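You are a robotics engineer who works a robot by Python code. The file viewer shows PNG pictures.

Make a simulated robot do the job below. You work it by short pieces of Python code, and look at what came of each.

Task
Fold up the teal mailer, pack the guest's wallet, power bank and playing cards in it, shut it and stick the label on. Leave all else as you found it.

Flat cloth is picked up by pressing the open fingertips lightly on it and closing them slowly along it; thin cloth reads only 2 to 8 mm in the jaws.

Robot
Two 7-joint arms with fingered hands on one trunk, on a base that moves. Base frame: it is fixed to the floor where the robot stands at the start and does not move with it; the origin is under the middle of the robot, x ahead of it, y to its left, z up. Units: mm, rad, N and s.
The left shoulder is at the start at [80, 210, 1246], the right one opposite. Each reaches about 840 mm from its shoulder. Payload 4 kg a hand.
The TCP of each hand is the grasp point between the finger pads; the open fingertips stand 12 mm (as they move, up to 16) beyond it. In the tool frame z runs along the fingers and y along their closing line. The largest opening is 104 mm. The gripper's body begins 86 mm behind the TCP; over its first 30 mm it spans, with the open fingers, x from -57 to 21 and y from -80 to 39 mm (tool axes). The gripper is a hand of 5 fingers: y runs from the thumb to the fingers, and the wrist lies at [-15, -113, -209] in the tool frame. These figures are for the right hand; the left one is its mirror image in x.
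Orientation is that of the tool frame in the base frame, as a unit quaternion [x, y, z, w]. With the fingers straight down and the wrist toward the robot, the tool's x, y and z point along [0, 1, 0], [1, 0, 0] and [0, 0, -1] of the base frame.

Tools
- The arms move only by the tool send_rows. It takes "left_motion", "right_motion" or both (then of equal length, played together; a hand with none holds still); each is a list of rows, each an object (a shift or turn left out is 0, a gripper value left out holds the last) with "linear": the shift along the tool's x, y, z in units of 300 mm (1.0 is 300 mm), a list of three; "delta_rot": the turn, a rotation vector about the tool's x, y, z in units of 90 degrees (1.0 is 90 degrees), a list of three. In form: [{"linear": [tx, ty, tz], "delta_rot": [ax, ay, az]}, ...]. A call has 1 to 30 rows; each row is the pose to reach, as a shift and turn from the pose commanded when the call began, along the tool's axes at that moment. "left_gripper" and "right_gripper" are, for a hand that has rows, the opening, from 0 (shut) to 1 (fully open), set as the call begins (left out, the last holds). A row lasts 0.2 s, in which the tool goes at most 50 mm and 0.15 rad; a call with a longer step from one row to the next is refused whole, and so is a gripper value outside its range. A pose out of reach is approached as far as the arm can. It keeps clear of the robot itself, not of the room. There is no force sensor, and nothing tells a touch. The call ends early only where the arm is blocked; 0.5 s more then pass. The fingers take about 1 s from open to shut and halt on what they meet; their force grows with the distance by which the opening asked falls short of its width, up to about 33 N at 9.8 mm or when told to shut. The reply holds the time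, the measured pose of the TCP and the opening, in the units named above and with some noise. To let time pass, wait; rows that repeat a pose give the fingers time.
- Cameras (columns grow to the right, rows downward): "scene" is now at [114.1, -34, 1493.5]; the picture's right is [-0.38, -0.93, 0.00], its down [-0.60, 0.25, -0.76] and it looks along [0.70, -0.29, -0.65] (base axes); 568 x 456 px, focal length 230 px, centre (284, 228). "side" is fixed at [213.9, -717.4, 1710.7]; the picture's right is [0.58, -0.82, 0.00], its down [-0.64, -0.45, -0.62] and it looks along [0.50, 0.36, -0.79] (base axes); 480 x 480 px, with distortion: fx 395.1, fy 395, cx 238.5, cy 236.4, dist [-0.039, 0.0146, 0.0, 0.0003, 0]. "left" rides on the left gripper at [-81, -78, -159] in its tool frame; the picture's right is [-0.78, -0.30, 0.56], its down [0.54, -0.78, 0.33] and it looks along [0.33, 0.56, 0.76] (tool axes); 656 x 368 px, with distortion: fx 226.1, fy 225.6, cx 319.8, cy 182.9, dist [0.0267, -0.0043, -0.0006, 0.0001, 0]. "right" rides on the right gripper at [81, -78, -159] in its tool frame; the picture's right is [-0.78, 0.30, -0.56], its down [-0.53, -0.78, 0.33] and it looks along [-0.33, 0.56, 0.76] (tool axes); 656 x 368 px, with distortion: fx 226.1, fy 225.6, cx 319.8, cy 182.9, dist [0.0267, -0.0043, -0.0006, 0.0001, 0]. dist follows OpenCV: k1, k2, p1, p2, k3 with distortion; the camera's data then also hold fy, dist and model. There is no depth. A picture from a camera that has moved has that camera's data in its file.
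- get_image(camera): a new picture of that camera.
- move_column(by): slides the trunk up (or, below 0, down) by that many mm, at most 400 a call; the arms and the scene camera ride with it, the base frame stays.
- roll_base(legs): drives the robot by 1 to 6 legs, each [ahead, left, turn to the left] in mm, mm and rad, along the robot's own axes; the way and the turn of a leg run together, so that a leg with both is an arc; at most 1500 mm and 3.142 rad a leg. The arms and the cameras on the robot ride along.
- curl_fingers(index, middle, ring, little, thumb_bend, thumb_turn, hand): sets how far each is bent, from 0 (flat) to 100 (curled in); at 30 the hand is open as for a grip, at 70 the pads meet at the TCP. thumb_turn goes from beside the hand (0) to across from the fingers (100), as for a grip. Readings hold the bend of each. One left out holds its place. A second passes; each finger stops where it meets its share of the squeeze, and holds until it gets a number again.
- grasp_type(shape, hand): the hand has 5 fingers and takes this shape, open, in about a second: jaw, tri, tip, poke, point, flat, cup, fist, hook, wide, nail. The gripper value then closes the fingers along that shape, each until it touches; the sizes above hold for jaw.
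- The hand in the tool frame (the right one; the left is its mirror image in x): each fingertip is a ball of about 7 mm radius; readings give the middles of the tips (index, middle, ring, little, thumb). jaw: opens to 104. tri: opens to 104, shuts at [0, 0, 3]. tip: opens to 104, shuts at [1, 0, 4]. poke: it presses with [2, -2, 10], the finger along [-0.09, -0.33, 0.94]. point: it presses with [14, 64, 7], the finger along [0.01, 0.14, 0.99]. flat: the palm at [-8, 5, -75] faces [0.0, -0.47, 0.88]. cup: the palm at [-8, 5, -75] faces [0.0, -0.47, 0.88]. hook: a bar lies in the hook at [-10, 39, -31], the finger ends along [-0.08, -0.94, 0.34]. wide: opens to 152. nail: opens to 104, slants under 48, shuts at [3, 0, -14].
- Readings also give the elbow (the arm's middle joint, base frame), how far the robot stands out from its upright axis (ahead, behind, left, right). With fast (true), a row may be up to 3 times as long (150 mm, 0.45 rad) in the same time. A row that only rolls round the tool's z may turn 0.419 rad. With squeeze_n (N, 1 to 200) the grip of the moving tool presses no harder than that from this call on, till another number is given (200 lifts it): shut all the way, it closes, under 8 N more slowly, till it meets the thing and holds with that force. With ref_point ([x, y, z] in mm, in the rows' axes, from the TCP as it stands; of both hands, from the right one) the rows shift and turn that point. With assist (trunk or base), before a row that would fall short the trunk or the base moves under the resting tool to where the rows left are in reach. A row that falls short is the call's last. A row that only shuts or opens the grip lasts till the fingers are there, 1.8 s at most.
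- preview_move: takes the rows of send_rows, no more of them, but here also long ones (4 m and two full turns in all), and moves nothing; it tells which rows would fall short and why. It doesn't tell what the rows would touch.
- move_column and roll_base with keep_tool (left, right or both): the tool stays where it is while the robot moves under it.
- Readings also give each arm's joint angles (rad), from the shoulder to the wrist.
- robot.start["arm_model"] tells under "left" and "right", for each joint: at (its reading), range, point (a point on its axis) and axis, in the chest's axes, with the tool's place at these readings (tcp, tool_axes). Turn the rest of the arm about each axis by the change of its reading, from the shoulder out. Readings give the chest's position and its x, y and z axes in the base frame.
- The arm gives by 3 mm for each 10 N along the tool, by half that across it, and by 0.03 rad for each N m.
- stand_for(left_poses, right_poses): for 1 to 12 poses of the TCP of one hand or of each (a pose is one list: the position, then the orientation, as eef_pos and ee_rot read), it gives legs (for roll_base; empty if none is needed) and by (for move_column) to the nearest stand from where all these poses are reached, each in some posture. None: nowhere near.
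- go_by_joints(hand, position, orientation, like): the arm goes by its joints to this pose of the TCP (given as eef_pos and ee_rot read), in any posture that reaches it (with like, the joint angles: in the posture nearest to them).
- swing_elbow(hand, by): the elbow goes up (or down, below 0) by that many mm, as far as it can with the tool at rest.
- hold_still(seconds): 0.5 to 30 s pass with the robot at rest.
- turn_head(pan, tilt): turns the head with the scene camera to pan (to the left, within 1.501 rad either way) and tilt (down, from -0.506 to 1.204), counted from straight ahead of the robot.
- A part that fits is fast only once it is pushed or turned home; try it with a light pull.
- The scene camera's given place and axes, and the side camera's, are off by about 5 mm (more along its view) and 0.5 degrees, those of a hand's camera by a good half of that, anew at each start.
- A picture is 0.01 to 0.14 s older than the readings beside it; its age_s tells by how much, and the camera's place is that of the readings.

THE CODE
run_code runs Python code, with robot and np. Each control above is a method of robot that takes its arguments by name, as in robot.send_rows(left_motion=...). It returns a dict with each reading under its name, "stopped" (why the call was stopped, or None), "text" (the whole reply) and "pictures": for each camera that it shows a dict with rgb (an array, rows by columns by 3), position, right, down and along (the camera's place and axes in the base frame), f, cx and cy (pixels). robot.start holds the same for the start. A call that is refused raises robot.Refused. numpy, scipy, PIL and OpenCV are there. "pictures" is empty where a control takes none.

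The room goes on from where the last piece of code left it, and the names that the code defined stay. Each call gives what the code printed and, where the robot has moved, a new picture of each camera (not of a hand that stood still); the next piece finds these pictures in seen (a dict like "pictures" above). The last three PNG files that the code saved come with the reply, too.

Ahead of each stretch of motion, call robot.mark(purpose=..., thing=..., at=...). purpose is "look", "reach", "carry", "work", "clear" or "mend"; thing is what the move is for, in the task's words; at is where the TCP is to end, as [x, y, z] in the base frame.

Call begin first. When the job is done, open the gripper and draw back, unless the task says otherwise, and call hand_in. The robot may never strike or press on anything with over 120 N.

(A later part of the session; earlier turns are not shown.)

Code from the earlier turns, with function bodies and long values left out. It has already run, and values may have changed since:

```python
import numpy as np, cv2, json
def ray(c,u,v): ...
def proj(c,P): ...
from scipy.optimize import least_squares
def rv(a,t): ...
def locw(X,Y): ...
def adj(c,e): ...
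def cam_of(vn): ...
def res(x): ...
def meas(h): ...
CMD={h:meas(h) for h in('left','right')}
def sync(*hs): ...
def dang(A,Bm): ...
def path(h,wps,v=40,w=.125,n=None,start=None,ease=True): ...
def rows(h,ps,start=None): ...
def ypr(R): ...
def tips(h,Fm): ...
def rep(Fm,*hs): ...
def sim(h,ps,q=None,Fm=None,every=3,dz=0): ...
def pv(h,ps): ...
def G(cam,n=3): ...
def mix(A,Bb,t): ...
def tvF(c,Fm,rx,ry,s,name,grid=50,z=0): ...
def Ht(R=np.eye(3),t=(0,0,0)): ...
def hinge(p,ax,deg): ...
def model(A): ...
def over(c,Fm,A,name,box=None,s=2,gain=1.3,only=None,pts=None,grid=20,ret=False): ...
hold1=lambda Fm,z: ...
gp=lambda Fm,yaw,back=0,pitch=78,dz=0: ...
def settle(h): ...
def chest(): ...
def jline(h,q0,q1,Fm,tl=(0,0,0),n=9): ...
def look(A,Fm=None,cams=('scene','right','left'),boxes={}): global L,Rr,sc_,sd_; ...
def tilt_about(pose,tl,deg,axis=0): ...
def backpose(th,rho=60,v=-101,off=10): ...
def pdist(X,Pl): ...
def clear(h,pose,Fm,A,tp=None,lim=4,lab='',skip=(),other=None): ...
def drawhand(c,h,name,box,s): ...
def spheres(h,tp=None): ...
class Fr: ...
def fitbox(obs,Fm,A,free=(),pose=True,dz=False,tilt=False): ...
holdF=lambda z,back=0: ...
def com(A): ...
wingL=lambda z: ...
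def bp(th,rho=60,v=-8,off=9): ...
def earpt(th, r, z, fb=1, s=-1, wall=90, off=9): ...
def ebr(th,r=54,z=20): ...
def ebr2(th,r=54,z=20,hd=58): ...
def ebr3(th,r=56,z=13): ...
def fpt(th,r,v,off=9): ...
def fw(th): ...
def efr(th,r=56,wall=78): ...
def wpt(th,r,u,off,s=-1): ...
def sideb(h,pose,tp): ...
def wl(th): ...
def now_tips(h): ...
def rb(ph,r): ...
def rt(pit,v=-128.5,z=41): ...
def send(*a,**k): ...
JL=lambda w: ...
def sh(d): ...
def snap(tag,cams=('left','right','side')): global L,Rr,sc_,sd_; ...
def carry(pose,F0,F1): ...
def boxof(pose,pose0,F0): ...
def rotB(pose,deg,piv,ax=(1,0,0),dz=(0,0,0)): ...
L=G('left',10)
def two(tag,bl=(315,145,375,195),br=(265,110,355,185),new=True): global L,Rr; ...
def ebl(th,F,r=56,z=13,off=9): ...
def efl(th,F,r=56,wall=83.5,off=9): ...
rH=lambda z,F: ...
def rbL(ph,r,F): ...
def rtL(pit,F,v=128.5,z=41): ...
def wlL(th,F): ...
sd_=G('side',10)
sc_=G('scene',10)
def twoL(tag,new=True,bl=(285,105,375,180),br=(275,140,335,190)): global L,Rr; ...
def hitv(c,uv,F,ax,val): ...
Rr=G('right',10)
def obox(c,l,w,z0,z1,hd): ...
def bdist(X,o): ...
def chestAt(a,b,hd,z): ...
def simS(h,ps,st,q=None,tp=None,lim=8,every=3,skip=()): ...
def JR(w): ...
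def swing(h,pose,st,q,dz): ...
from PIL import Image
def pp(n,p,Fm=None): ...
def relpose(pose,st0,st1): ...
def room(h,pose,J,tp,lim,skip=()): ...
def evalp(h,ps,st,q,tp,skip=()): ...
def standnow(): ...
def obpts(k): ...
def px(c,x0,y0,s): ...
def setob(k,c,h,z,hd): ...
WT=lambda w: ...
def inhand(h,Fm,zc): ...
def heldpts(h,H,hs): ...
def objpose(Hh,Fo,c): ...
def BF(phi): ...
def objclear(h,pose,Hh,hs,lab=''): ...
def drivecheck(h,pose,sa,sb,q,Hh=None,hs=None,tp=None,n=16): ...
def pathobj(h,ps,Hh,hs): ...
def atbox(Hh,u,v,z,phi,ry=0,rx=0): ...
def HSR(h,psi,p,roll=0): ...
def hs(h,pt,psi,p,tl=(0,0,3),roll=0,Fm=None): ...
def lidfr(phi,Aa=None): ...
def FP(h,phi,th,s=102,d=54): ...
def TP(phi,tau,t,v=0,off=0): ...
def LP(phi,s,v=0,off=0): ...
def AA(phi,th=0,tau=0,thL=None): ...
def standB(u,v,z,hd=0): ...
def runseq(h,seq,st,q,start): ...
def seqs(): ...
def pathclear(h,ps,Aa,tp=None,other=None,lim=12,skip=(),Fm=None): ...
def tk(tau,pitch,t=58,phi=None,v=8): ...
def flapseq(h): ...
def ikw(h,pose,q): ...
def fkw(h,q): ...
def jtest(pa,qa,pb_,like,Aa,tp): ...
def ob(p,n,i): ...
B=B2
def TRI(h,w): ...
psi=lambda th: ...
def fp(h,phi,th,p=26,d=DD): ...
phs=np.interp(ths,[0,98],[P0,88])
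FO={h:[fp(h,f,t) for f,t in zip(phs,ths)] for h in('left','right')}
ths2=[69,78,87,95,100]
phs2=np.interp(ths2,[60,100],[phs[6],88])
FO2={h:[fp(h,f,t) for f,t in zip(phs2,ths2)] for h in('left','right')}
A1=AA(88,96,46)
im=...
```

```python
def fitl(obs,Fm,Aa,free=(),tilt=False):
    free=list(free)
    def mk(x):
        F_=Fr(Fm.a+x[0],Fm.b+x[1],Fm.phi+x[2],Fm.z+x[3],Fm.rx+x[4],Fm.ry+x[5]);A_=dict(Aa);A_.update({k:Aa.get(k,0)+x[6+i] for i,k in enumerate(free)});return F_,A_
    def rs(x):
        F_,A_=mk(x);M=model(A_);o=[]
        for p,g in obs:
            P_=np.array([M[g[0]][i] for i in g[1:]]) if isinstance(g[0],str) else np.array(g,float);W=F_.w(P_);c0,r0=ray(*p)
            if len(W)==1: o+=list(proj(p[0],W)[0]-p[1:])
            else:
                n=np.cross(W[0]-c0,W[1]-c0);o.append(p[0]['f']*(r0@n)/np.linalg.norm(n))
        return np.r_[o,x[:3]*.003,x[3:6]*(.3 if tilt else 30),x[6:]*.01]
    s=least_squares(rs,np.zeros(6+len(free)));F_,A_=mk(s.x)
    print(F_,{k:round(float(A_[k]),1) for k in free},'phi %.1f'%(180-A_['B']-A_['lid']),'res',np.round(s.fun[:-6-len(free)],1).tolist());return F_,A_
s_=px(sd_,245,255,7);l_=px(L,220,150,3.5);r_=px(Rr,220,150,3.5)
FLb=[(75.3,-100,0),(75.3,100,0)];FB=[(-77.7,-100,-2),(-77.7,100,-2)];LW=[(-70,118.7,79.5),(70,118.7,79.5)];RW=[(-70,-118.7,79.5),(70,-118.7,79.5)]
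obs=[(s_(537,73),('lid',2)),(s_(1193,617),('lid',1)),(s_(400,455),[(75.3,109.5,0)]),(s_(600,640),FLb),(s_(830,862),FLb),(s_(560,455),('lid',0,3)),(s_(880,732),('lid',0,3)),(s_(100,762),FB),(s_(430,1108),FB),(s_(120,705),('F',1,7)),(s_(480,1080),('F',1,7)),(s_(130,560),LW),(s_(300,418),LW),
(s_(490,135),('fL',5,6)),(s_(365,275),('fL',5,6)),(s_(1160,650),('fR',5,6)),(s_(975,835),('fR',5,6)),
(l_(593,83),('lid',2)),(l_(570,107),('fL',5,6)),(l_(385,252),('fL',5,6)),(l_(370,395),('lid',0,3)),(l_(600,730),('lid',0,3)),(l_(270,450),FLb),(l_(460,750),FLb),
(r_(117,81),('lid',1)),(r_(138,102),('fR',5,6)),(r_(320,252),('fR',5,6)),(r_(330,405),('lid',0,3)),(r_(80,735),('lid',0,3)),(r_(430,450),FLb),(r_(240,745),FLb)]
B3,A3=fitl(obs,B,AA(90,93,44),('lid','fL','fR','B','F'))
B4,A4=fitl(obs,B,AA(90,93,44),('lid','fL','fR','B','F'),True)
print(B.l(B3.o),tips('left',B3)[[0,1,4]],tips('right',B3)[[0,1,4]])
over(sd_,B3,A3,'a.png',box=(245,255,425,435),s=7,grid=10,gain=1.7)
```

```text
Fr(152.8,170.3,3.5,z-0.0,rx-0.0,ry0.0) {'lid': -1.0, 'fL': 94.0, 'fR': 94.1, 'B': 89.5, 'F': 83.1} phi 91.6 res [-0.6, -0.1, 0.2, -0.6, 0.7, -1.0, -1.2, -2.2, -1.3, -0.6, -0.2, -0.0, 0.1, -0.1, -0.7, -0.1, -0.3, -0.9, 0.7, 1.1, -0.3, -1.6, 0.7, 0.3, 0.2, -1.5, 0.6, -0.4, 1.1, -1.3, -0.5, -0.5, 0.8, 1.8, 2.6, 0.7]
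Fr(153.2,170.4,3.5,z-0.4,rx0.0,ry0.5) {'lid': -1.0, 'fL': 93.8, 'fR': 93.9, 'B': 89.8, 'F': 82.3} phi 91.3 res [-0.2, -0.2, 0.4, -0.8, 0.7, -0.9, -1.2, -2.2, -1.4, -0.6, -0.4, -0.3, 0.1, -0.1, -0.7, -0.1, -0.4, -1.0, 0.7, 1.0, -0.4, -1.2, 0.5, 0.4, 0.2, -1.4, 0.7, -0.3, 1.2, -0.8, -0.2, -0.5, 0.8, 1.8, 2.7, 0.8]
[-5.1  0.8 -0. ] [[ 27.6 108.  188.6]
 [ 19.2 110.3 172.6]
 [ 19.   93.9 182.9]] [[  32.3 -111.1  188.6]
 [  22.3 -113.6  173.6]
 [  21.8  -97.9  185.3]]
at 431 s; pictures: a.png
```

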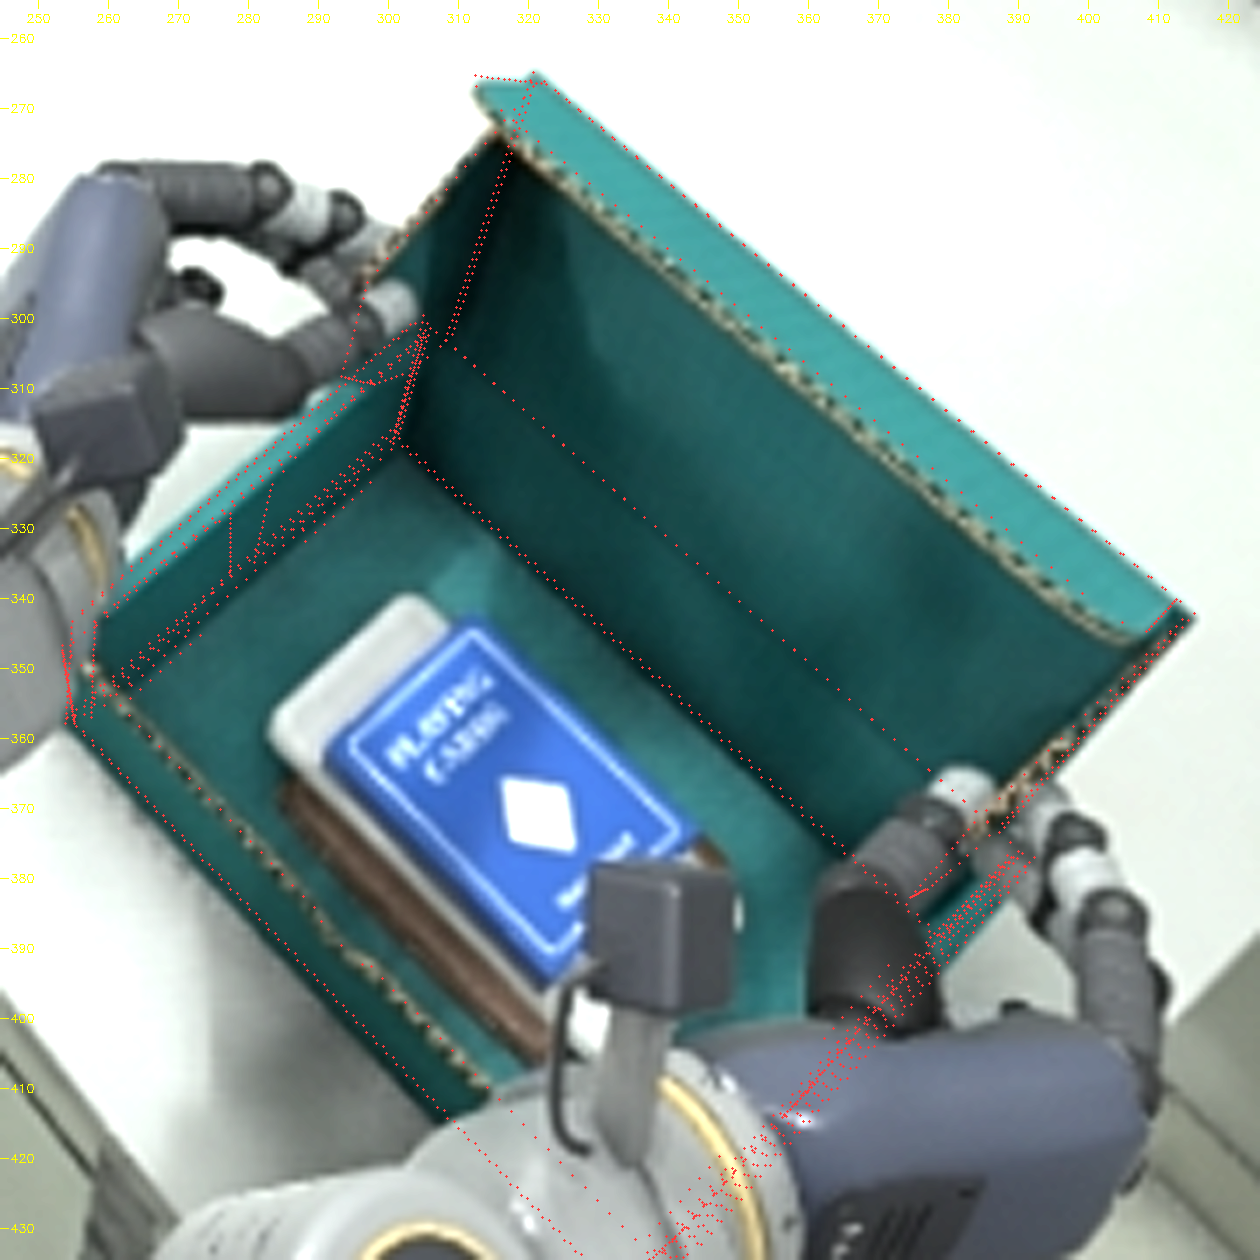

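```python
Bold=B;B=B3;A=dict(A3)
Hh=lidfr(90)[0];print(Hh)
def arc_lid(h,dphis,dp):
    Pc,Rc=CMD[h];Pm,Rm=meas(h);c=B.l(Pc+Rc@[0,0,3]);m=B.l(Pm+Rm@[0,0,3])+[2,0,0];out=[]
    for d,p in zip(dphis,dp):
        m2=Hh+rv([0,1,0],np.radians(-d))@((m-Hh)*[1,0,1]);c2=c+(m2-m)*[1,0,1]+[0,0,-min(1.,d/10)]
        R=Rc@rv([0,1,0],np.radians(p*(1 if h=='left' else -1)))
        out.append((B.w(c2)-R@[0,0,3],R))
    return out
dph=np.array([3,8,14,20,26,32,38,44,49.]);LO={h:arc_lid(h,dph,dph/49*2) for h in('left','right')}
for h,oh in(('left','right'),('right','left')):
    pp(h,LO[h][-1],B);print((B.R.T@LO[h][-1][1])[:,2],(B.R.T@CMD[h][1])[:,2])
    off=meas(h)[0]-CMD[h][0]
    print(pathclear(h,[(p+off,R) for p,R in LO[h]],[AA(91.5-d,93,44) for d in dph],TRI(h,1),(LO[oh],TRI(oh,1)),lim=12));simS(h,LO[h],None,skip=('table','box'),every=4)
```

```text
[77.2  0.  79. ]
left [-37.   97.7 104.7] [ 65.5   0.  -62. ]
[ 0.8 -0.4 -0.5] [ 0.8 -0.4 -0.4]
{'idxD:fL': (-4, 0), 'midD:fL': (-1, 0), 'thD:fL': (-4, 3), 'midD:eFL': (10, 8), 'midD:oL': (9, 8), 'midD:sL': (9, 8), 'midD:iL': (8, 8)}
0 e0 [0.13, 0.21, -0.61, 1.6, -0.81, -0.93, 2.29] el [-323.  354.  179.] wr [-60. 232. 257.] {}
4 e0 [0.15, 0.07, -0.61, 1.62, -0.92, -0.87, 2.34] el [-364.  346.  176.] wr [-92. 230. 228.] {}
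8 e0 [0.16, -0.01, -0.61, 1.56, -1.05, -0.79, 2.46] el [-388.  341.  176.] wr [-110.  228.  190.] {}
right [-37.4 -98.8 107.2] [-64.5   0.   62. ]
[ 0.8  0.4 -0.5] [ 0.8  0.4 -0.4]
{'idxD:fR': (-1, 0), 'midD:fR': (2, 0), 'thD:fR': (-8, 0), 'midD:iR': (12, 8)}
0 e0 [0.5, 0.47, -1.3, 1.56, -0.67, -1.16, 2.56] el [-229. -158.  206.] wr [-49.  78. 257.] {}
4 e0 [0.65, 0.32, -1.42, 1.59, -0.8, -1.11, 2.57] el [-274. -152.  190.] wr [-82.  76. 230.] {}
8 e0 [0.83, 0.2, -1.56, 1.54, -0.94, -1.02, 2.62] el [-310. -140.  182.] wr [-101.   76.  192.] {}
at 431 s; pictures: none, as the robot has not moved
```

```python
robot.mark(purpose='work',thing='lid of the teal mailer',at=LO['right'][-1][0].tolist())
send(left=LO['left'][:6],right=LO['right'][:6]);rep(B)
snap('lid60',('left','right','side'))
A1=AA(60,93,44)
over(L,B,A1,'a.png',box=(200,100,556,368),s=4,gain=1.8);over(sd_,B,A1,'b.png',box=(235,255,425,445),s=6,gain=1.6);over(Rr,B,A1,'c.png',box=(100,100,456,368),s=4,gain=1.8)
```

```text
left tcp [-24.2 102.2 139.5] ypr [ 66.2   0.7 -63.3] dev [0.4 4.6 3.2] 0.025 w 2.7 [67.0, 71.0, 100.0, 100.0, 69.0, 100.0] 
   tips [[-14.6, 107.5, 145.5], [-23.8, 109.0, 130.6], [-90.0, 126.4, 146.0], [-99.6, 130.1, 138.5], [-25.8, 94.6, 139.6]] 
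   q [0.148, 0.031, -0.602, 1.625, -0.984, -0.859, 2.388] elbow [-373.7  341.4  172.7]
right tcp [ -25.9 -106.6  143.1] ypr [-65.4   0.4  63.5] dev [-1.9 -7.8  5. ] 0.027 w 3.1 [68.0, 71.0, 100.0, 100.0, 69.0, 100.0] 
   tips [[-16.0, -110.4, 148.7], [-25.2, -113.2, 134.3], [-92.3, -130.8, 150.4], [-101.0, -135.6, 141.3], [-27.3, -98.7, 142.0]] 
   q [0.723, 0.265, -1.473, 1.604, -0.866, -1.101, 2.585] elbow [-289.1 -150.8  186. ]
at 433 s; pictures: scene, right, left, side, a.png, b.png, c.png
```

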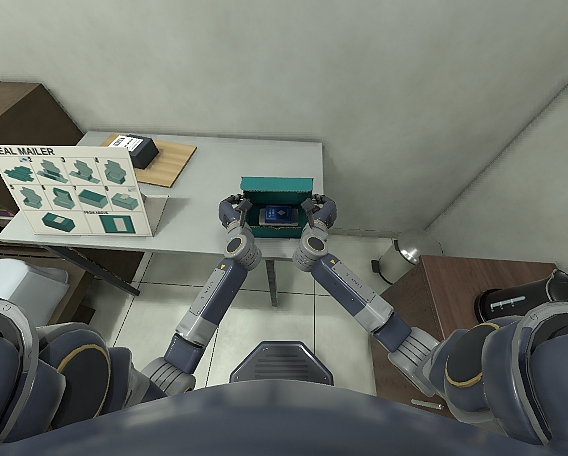

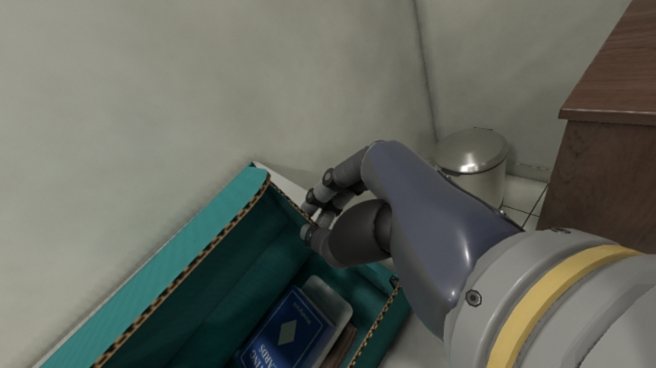

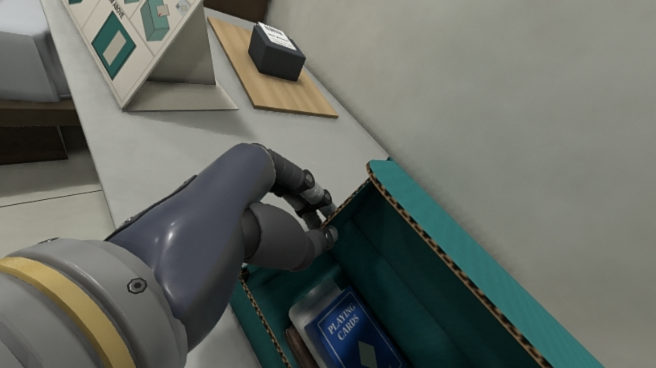

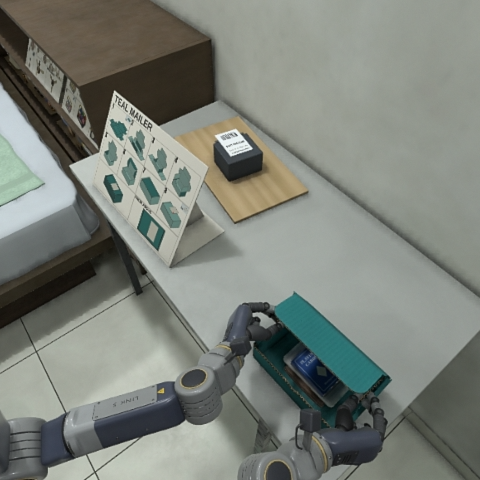

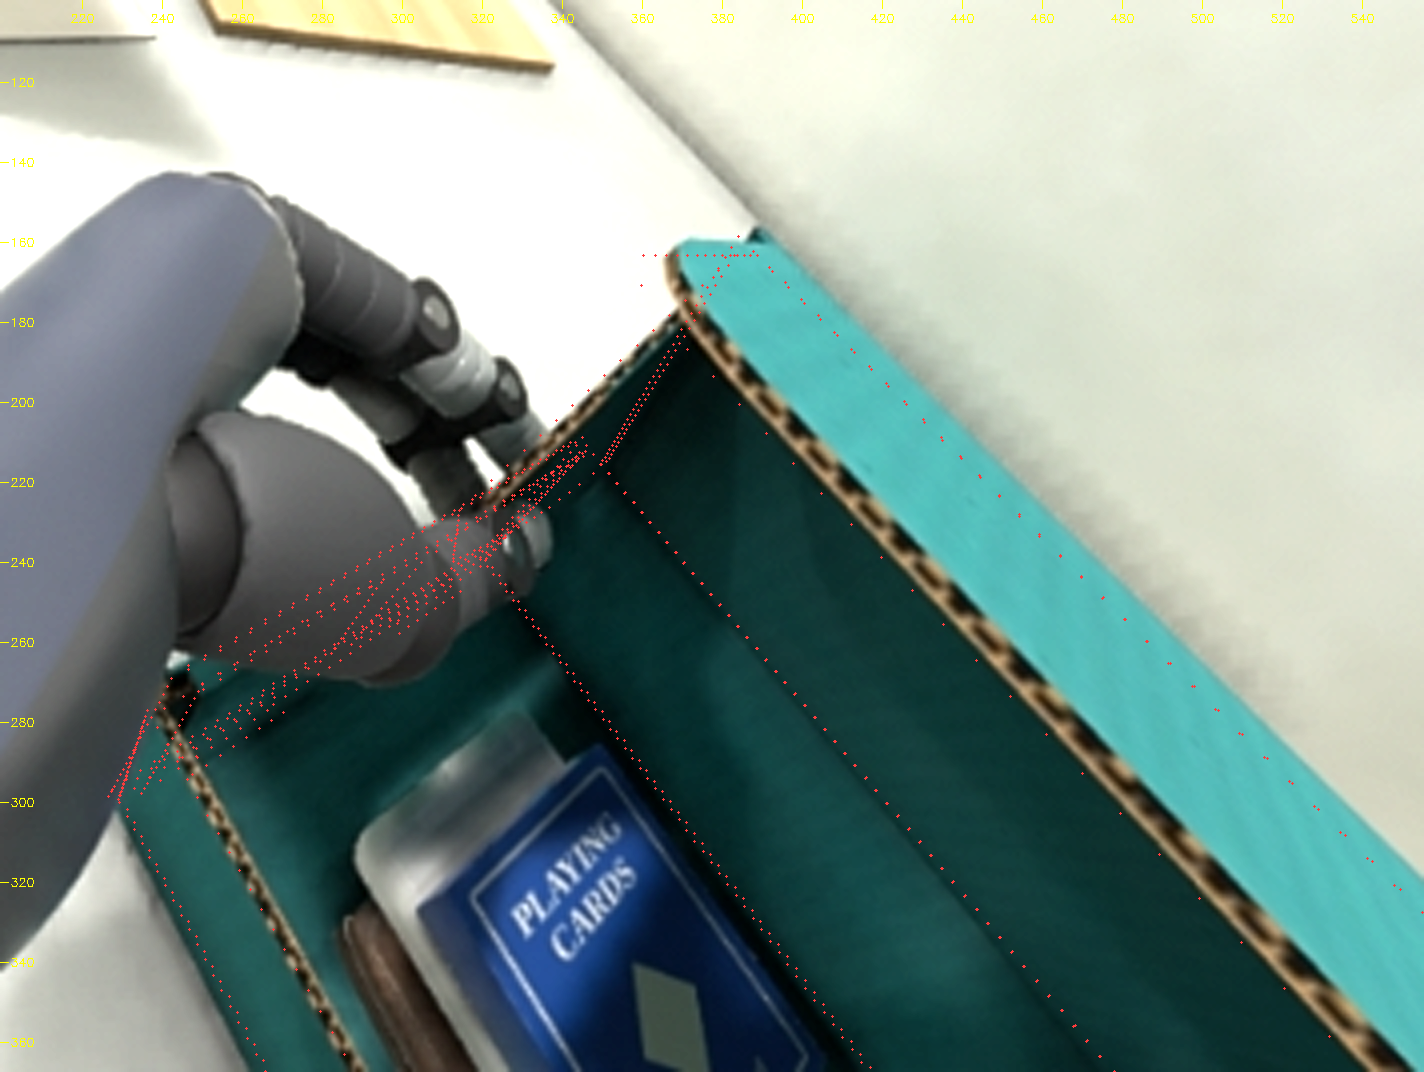

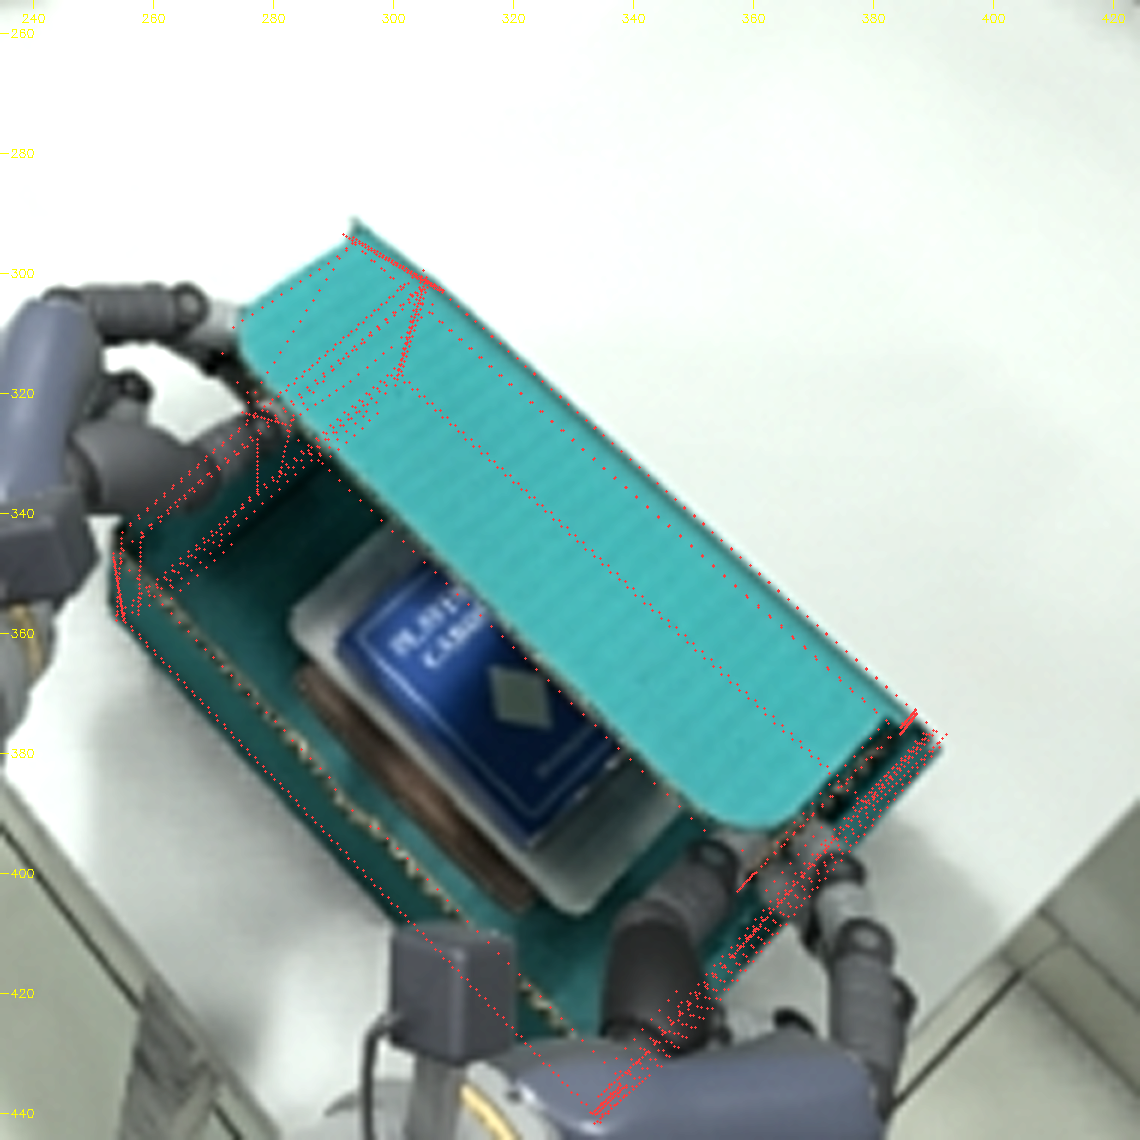

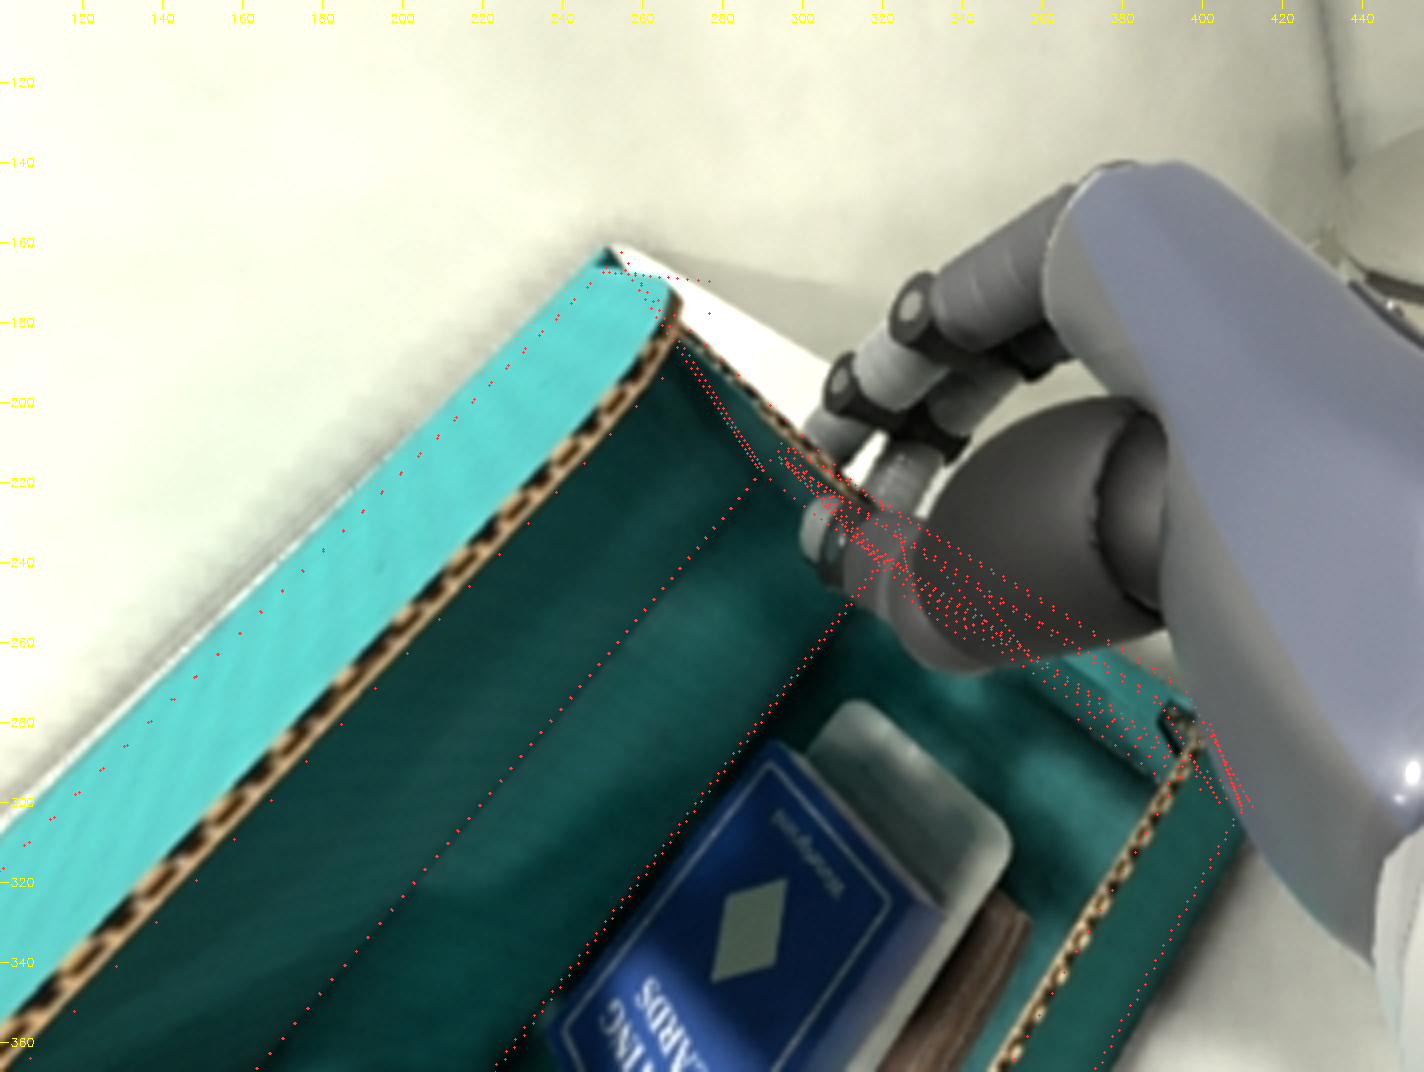

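```python
send(left=LO['left'][6:],right=LO['right'][6:]);rep(B)
snap('lid43',('left','right','side'))
A1=AA(44,93,44)
over(L,B,A1,'a.png',box=(200,100,556,368),s=4,gain=1.8);over(sd_,B,A1,'b.png',box=(235,255,425,445),s=6,gain=1.6);over(Rr,B,A1,'c.png',box=(100,100,456,368),s=4,gain=1.8)
```

```text
left tcp [-37.  101.9 107.6] ypr [ 66.1   0.6 -62.5] dev [-0.   4.3  2.9] 0.022 w 2.8 [66.0, 71.0, 100.0, 100.0, 69.0, 100.0] 
   tips [[-24.9, 107.5, 114.0], [-38.1, 108.3, 97.9], [-102.5, 126.3, 115.1], [-112.3, 130.0, 107.7], [-38.9, 95.4, 105.7]] 
   q [0.152, -0.026, -0.593, 1.569, -1.077, -0.798, 2.482] elbow [-389.8  339.   178.8]
right tcp [ -37.4 -103.5  111.4] ypr [-65.7  -0.   62.7] dev [-0.  -4.7  4.2] 0.025 w 2.1 [68.0, 71.0, 100.0, 100.0, 69.0, 100.0] 
   tips [[-26.6, -108.9, 116.7], [-35.8, -108.8, 103.5], [-103.7, -127.8, 119.7], [-112.5, -132.6, 110.8], [-39.6, -94.5, 109.3]] 
   q [0.855, 0.178, -1.567, 1.546, -0.967, -1.025, 2.628] elbow [-314.6 -138.1  182.1]
at 434 s; pictures: scene, right, left, side, a.png, b.png, c.png
```

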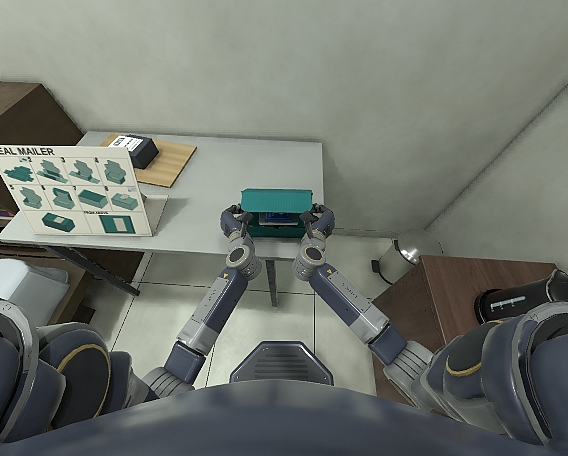

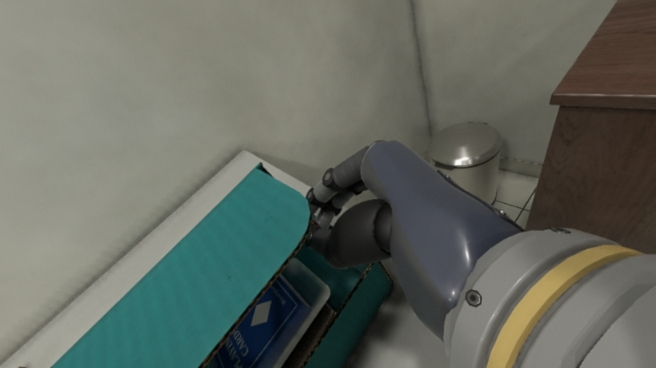

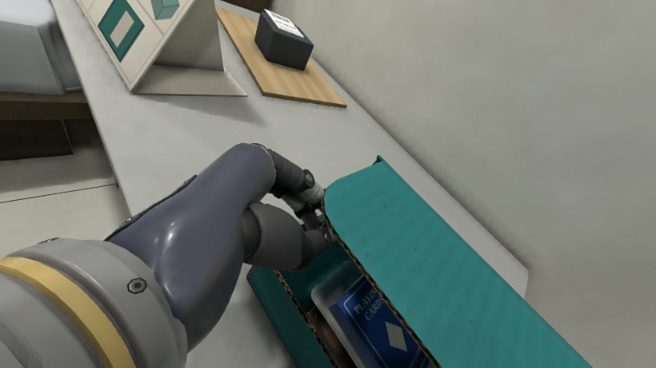

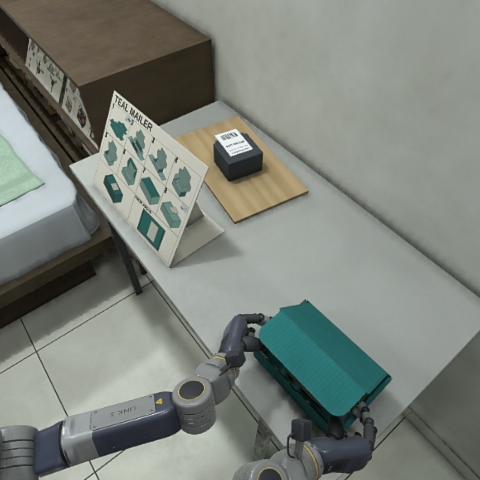

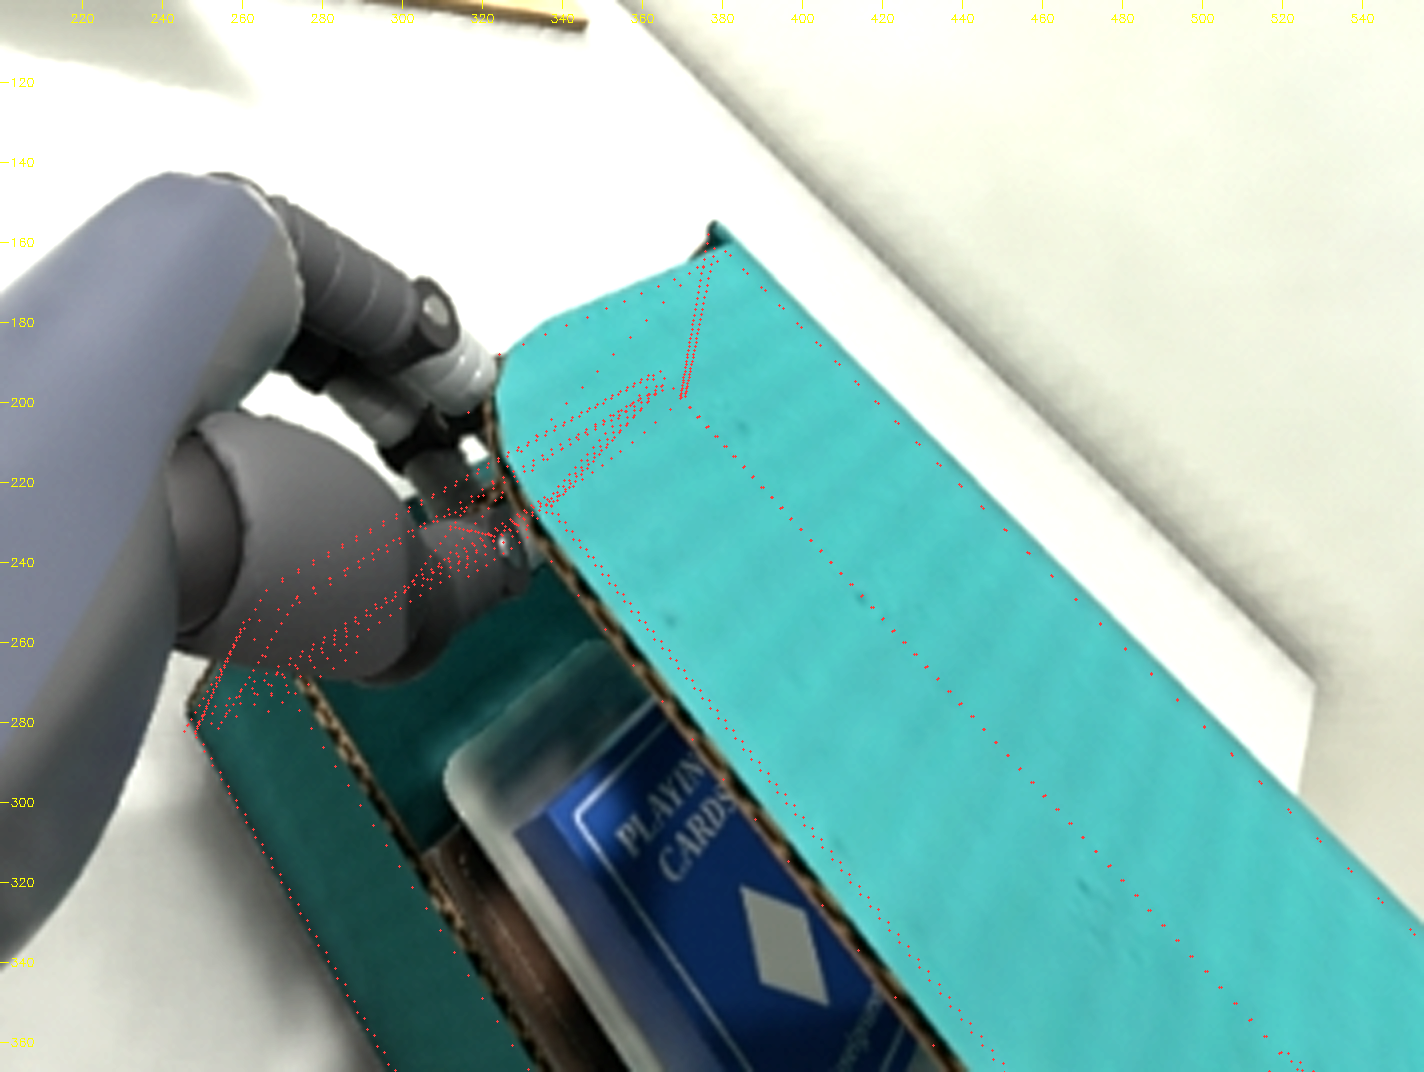

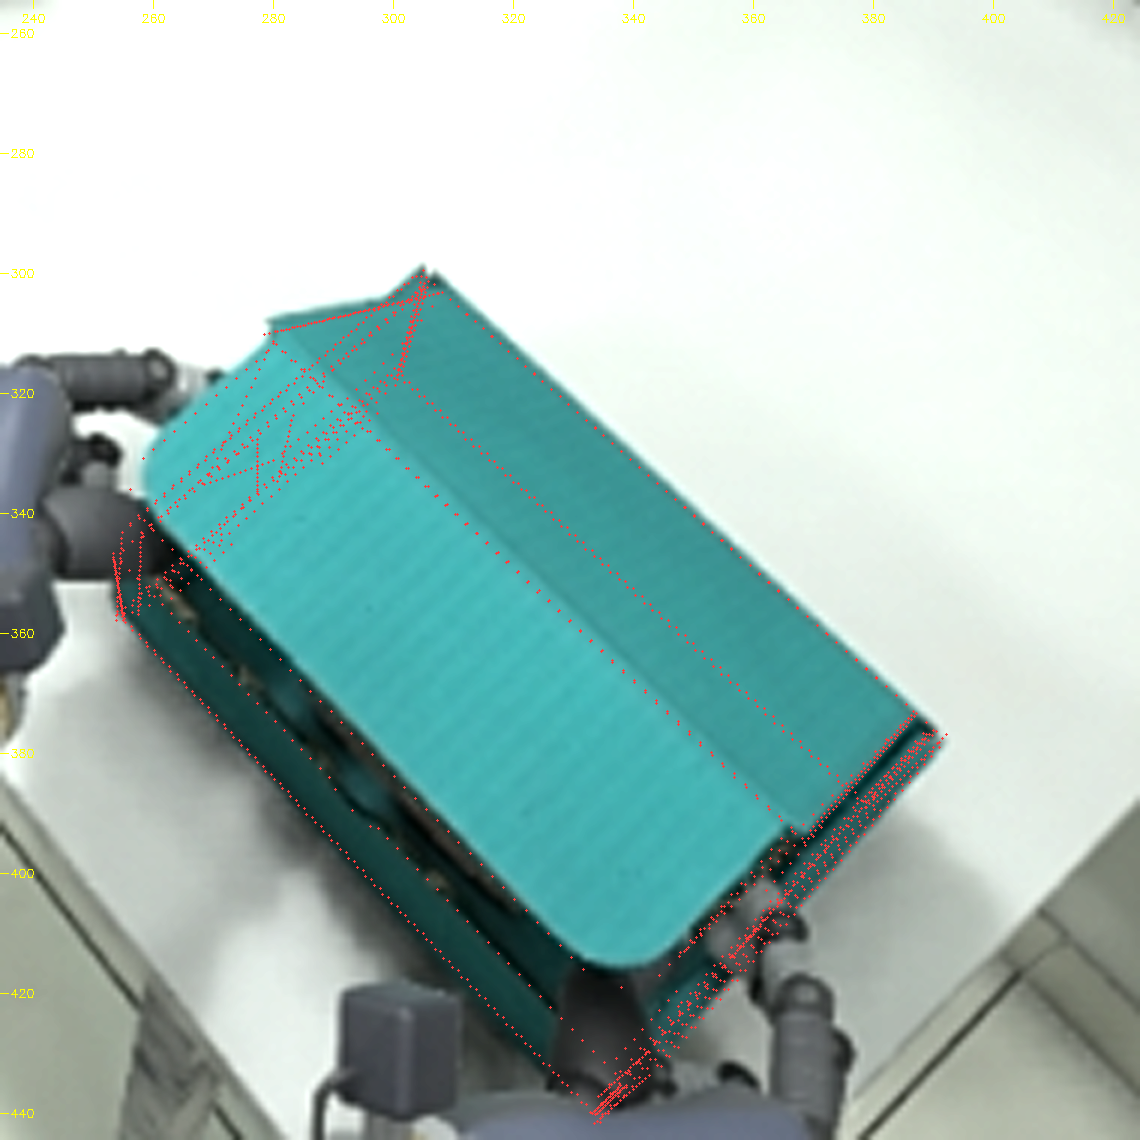

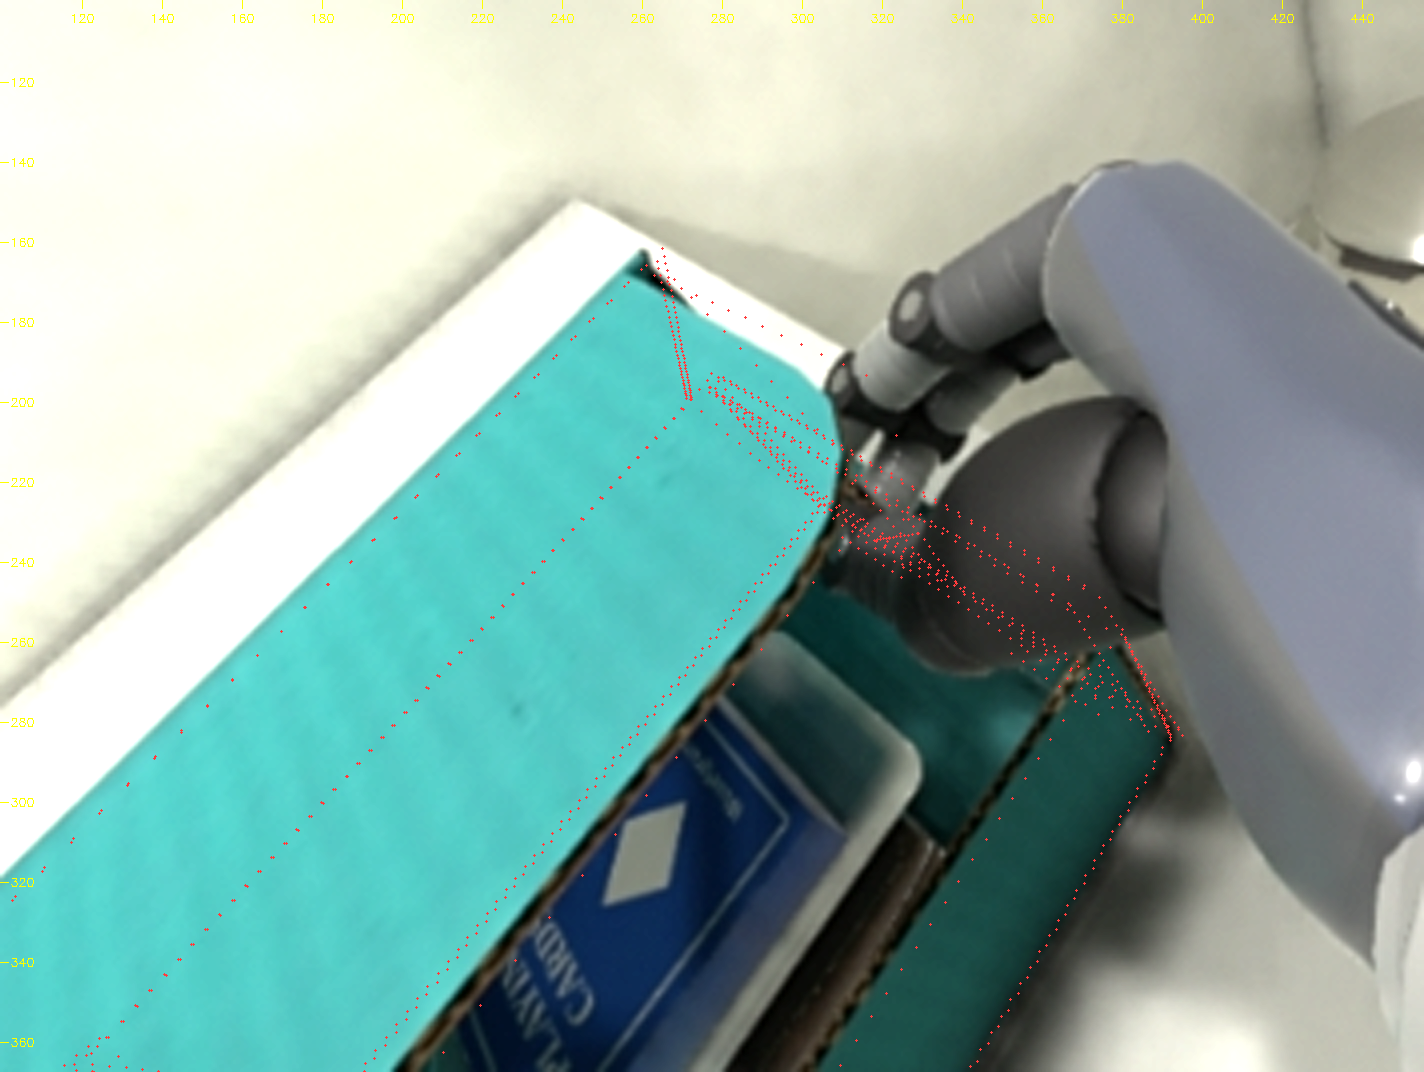

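```python
A=dict(AA(44.5,92,44),F=85)
def along(pose,d): return (pose[0]+pose[1]@np.array(d,float),pose[1])
def shiftB(pose,d): return (pose[0]+B.R@np.array(d,float),pose[1])
def lpress(phi,s=98,off=9.5,v=8): return B.pose(LP(phi,s,v,off),-62,12,tl=(0,0,3))
l0=shiftB(CMD['left'],[0,8,1]);l1=shiftB(along(l0,[0,0,-45]),[0,8,0])
lw=[l0,l1,hs('left',np.array([-62,172,178.]),42,45),B.pose([-5,105,205],-50,20,-15),B.pose([8,20,185],-62,12),lpress(44,off=16)]
pl=path('left',lw[1:],start=l0,v=40,w=.135);r0=shiftB(CMD['right'],[0,-7.5,1])
print(len(pl),pathclear('left',pl,A,TRI('left',28),(r0,None),lim=12))
ql=simS('left',pl,None,skip=('table','box'),every=2)
ql=simS('left',[lpress(f) for f in(40,30,20,10,0)],None,ql,skip=('table','box'),every=2)
FT=(0,28,3.5)
def rpush(phi,tau,t,pitch,hd=0,off=9.5): return B.pose(TP(phi,tau,t,0,off),hd,pitch,tl=FT)
r1=shiftB(along(r0,[0,0,-45]),[0,-8,0])
rw=[r1,hs('right',np.array([-108,-140,165.]),30,42),B.pose([-118,-60,200],0,38,18),rpush(43,44,54,36,off=22)]
pr=path('right',rw,start=r0,v=40,w=.135);print(len(pr),pathclear('right',pr,A,TRI('right',42),(lpress(43),TRI('left',2)),lim=12))
qr=simS('right',pr,None,skip=('table','box'),every=2)
sched=[(43,48,54,37),(42,60,54,42),(42,72,54,48),(41,84,53,54),(40,96,52,59),(39,106,51,62),(33,106,49,64),(27,106,46,66),(21,105,42,68)]
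pp_=[rpush(*x) for x in sched];print(pathclear('right',pp_,[AA(x[0],90,x[1]) for x in sched],TRI('right',42),([lpress(x[0]) for x in sched],TRI('left',2)),lim=12))
simS('right',pp_,None,qr,skip=('box',),every=2)
```

```text
21 {'thD:fL': (3, 0), 'thD:lid': (-3, 20), 'thD:tuck': (9, 17), 'idxD:lid': (12, 20)}
0 e0 [0.19, -0.12, -0.55, 1.67, -1.03, -0.73, 2.36] el [-420.  331.  181.] wr [-132.  246.  200.] {}
2 e0 [0.21, -0.16, -0.36, 1.91, -0.5, -0.73, 1.65] el [-432.  323.  183.] wr [-142.  304.  260.] {}
4 e0 [0.23, 0.02, -0.23, 1.97, -0.06, -1.02, 1.09] el [-381.  335.  176.] wr [-116.  352.  317.] {}
6 e0 [0.3, 0.07, -0.17, 1.92, 0.26, -0.99, 0.65] el [-366.  338.  176.] wr [-105.  387.  318.] {}
8 e0 [0.36, 0.16, -0.15, 1.84, 0.53, -1.05, 0.27] el [-341.  349.  177.] wr [-85. 417. 321.] {}
10 e0 [0.4, 0.28, -0.16, 1.72, 0.73, -1.14, -0.04] el [-310.  366.  183.] wr [-56. 440. 326.] {}
12 e0 [0.41, 0.41, -0.19, 1.58, 0.88, -1.24, -0.29] el [-278.  384.  194.] wr [-21. 452. 333.] {}
14 e0 [0.4, 0.54, -0.23, 1.44, 0.99, -1.33, -0.51] el [-245.  400.  209.] wr [ 19. 454. 343.] {}
16 e0 [0.36, 0.67, -0.28, 1.29, 1.07, -1.4, -0.71] el [-213.  409.  230.] wr [ 59. 441. 354.] {}
18 e0 [0.23, 0.74, -0.39, 1.24, 0.97, -1.34, -0.77] el [-188.  396.  243.] wr [ 83. 361. 367.] {}
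20 e0 [0.14, 0.77, -0.44, 1.12, 0.93, -1.23, -0.85] el [-177.  382.  249.] wr [102. 320. 343.] {}
0 e0 [0.15, 0.73, -0.44, 1.15, 0.92, -1.23, -0.85] el [-187.  382.  241.] wr [ 92. 319. 333.] {}
2 e0 [0.17, 0.63, -0.46, 1.2, 0.9, -1.2, -0.88] el [-210.  381.  224.] wr [ 72. 318. 306.] {}
4 e0 [0.17, 0.57, -0.46, 1.18, 0.91, -1.14, -0.94] el [-226.  378.  215.] wr [ 63. 317. 273.] {}
14 {'thD:fR': (5, 0), 'idxD:tuck': (10, 13), 'midD:tuck': (10, 13)}
0 e0 [1.22, 0.23, -1.94, 1.64, -0.91, -1.03, 2.6] el [-326. -162.  187.] wr [-117.   53.  202.] {}
2 e0 [1.34, 0.4, -2.12, 1.97, -0.62, -1.28, 2.33] el [-320. -211.  205.] wr [-151.   28.  274.] {}
4 e0 [1.28, 0.46, -2.07, 2.04, -0.57, -1.32, 2.1] el [-308. -223.  212.] wr [-156.   22.  296.] {}
6 e0 [1.21, 0.54, -2.1, 2.06, -0.63, -1.29, 1.99] el [-289. -240.  225.] wr [-166.   25.  294.] {}
8 e0 [1.1, 0.6, -2.1, 2.05, -0.68, -1.26, 1.86] el [-266. -246.  234.] wr [-173.   34.  291.] {}
10 e0 [0.98, 0.65, -2.08, 2.03, -0.71, -1.22, 1.71] el [-240. -245.  243.] wr [-176.   46.  286.] {}
12 e0 [0.54, 0.51, -1.74, 1.88, -0.71, -1.38, 1.37] el [-216. -172.  217.] wr [-173.  117.  292.] {}
13 e0 [0.41, 0.52, -1.64, 1.83, -0.71, -1.43, 1.32] el [-206. -154.  217.] wr [-172.  135.  291.] {}
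{'idxD:tuck': (2, 0), 'midD:tuck': (1, 0), 'thD:F': (7, 6), 'idxD:F': (8, 8), 'midD:F': (8, 8)}
0 e0 [0.45, 0.5, -1.7, 1.79, -0.76, -1.39, 1.38] el [-213. -157.  214.] wr [-173.  135.  271.] {}
2 e0 [0.51, 0.47, -1.88, 1.61, -1.06, -1.35, 1.66] el [-222. -163.  212.] wr [-184.  135.  198.] {}
4 e0 [0.42, 0.46, -1.88, 1.34, -1.29, -1.38, 1.95] el [-218. -150.  210.] wr [-175.  135.  126.] {}
6 e0 [0.29, 0.44, -1.82, 1.15, -1.38, -1.44, 2.1] el [-216. -134.  208.] wr [-171.  136.   83.] {}
8 e0 [0.13, 0.42, -1.74, 0.94, -1.42, -1.51, 2.25] el [-216. -113.  204.] wr [-172.  135.   40.] {}
at 434 s; pictures: none, as the robot has not moved
```

```python
def lpress(phi,s=98,gap=0,v=0):
    rc=np.interp(phi,[0,45],[10.7,9.2]);return B.pose(LP(phi,s,v,rc+gap),-78,0,tl=(-4.3*np.clip(phi/15,0,1),0,3))
lw=[l1,hs('left',np.array([-62,172,178.]),42,45),B.pose([0,110,208],-58,14,-12),B.pose([14,20,186],-76,2),lpress(44.5,gap=5)]
pl=[l0,l0]+path('left',lw,start=l0,v=40,w=.135);o=pathclear('left',pl[2:],A,TRI('left',28),(r0,None),lim=10);print(len(pl),o)
ql=simS('left',pl,None,skip=('table','box'),every=7)
if min(v[0] for v in o.values())>=2:
    robot.mark(purpose='reach',thing='lid of the teal mailer',at=lw[-1][0].tolist())
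    send(left=pl,right=[r0],lg=28/104,squeeze_n=6);rep(B)
    snap('Ltop',('left','right','side'))
    over(L,B,A,'a.png',gain=1.3);over(sd_,B,A,'b.png',box=(235,255,425,445),s=6,gain=1.6);over(Rr,B,A,'c.png',gain=1.5)
```

```text
25 {'thD:fL': (3, 0), 'idxD:lid': (6, 22), 'thD:lid': (6, 22)}
0 e0 [0.16, -0.02, -0.58, 1.57, -1.04, -0.77, 2.43] el [-392.  340.  177.] wr [-110.  236.  191.] {}
7 e0 [0.27, 0.05, -0.2, 1.95, 0.1, -1.01, 0.86] el [-373.  336.  176.] wr [-111.  371.  319.] {}
14 e0 [0.42, 0.45, -0.19, 1.57, 0.86, -1.3, -0.26] el [-268.  390.  198.] wr [-14. 459. 344.] {}
21 e0 [0.24, 0.89, -0.4, 1.06, 1.03, -1.51, -0.9] el [-157.  408.  275.] wr [120. 383. 390.] {}
24 e0 [0.03, 1.01, -0.5, 0.79, 0.98, -1.4, -1.05] el [-123.  368.  304.] wr [158. 286. 370.] {}
left tcp [ 19.4  -2.2 157.7] ypr [-78.2  -0.2   0.3] dev [-2.1 -3.1 -3.1] 0.008 w 30.2 [59.0, 60.0, 95.0, 96.0, 58.0, 100.0] 
   tips [[14.7, -24.7, 153.6], [32.1, -21.6, 154.0], [41.5, 9.1, 213.3], [52.0, 12.9, 219.1], [15.8, 19.4, 155.6]] 
   q [0.038, 0.993, -0.497, 0.84, 0.965, -1.41, -1.03] elbow [-127.5  370.4  297.7]
right tcp [ -36.3 -107.3  109.8] ypr [-64.9  -0.1  62. ] dev [ 1.2 -1.1  1.6] 0.005 w 2.6 [69.0, 71.0, 100.0, 100.0, 69.0, 100.0] 
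   tips [[-26.3, -111.9, 115.8], [-36.1, -114.1, 100.8], [-102.1, -132.6, 119.0], [-110.9, -137.7, 110.2], [-37.0, -98.0, 108.0]] 
   q [0.951, 0.183, -1.649, 1.566, -0.944, -1.0, 2.602] elbow [-316.1 -143.1  180.4]
at 440 s; pictures: scene, right, left, side, a.png, b.png, c.png
```

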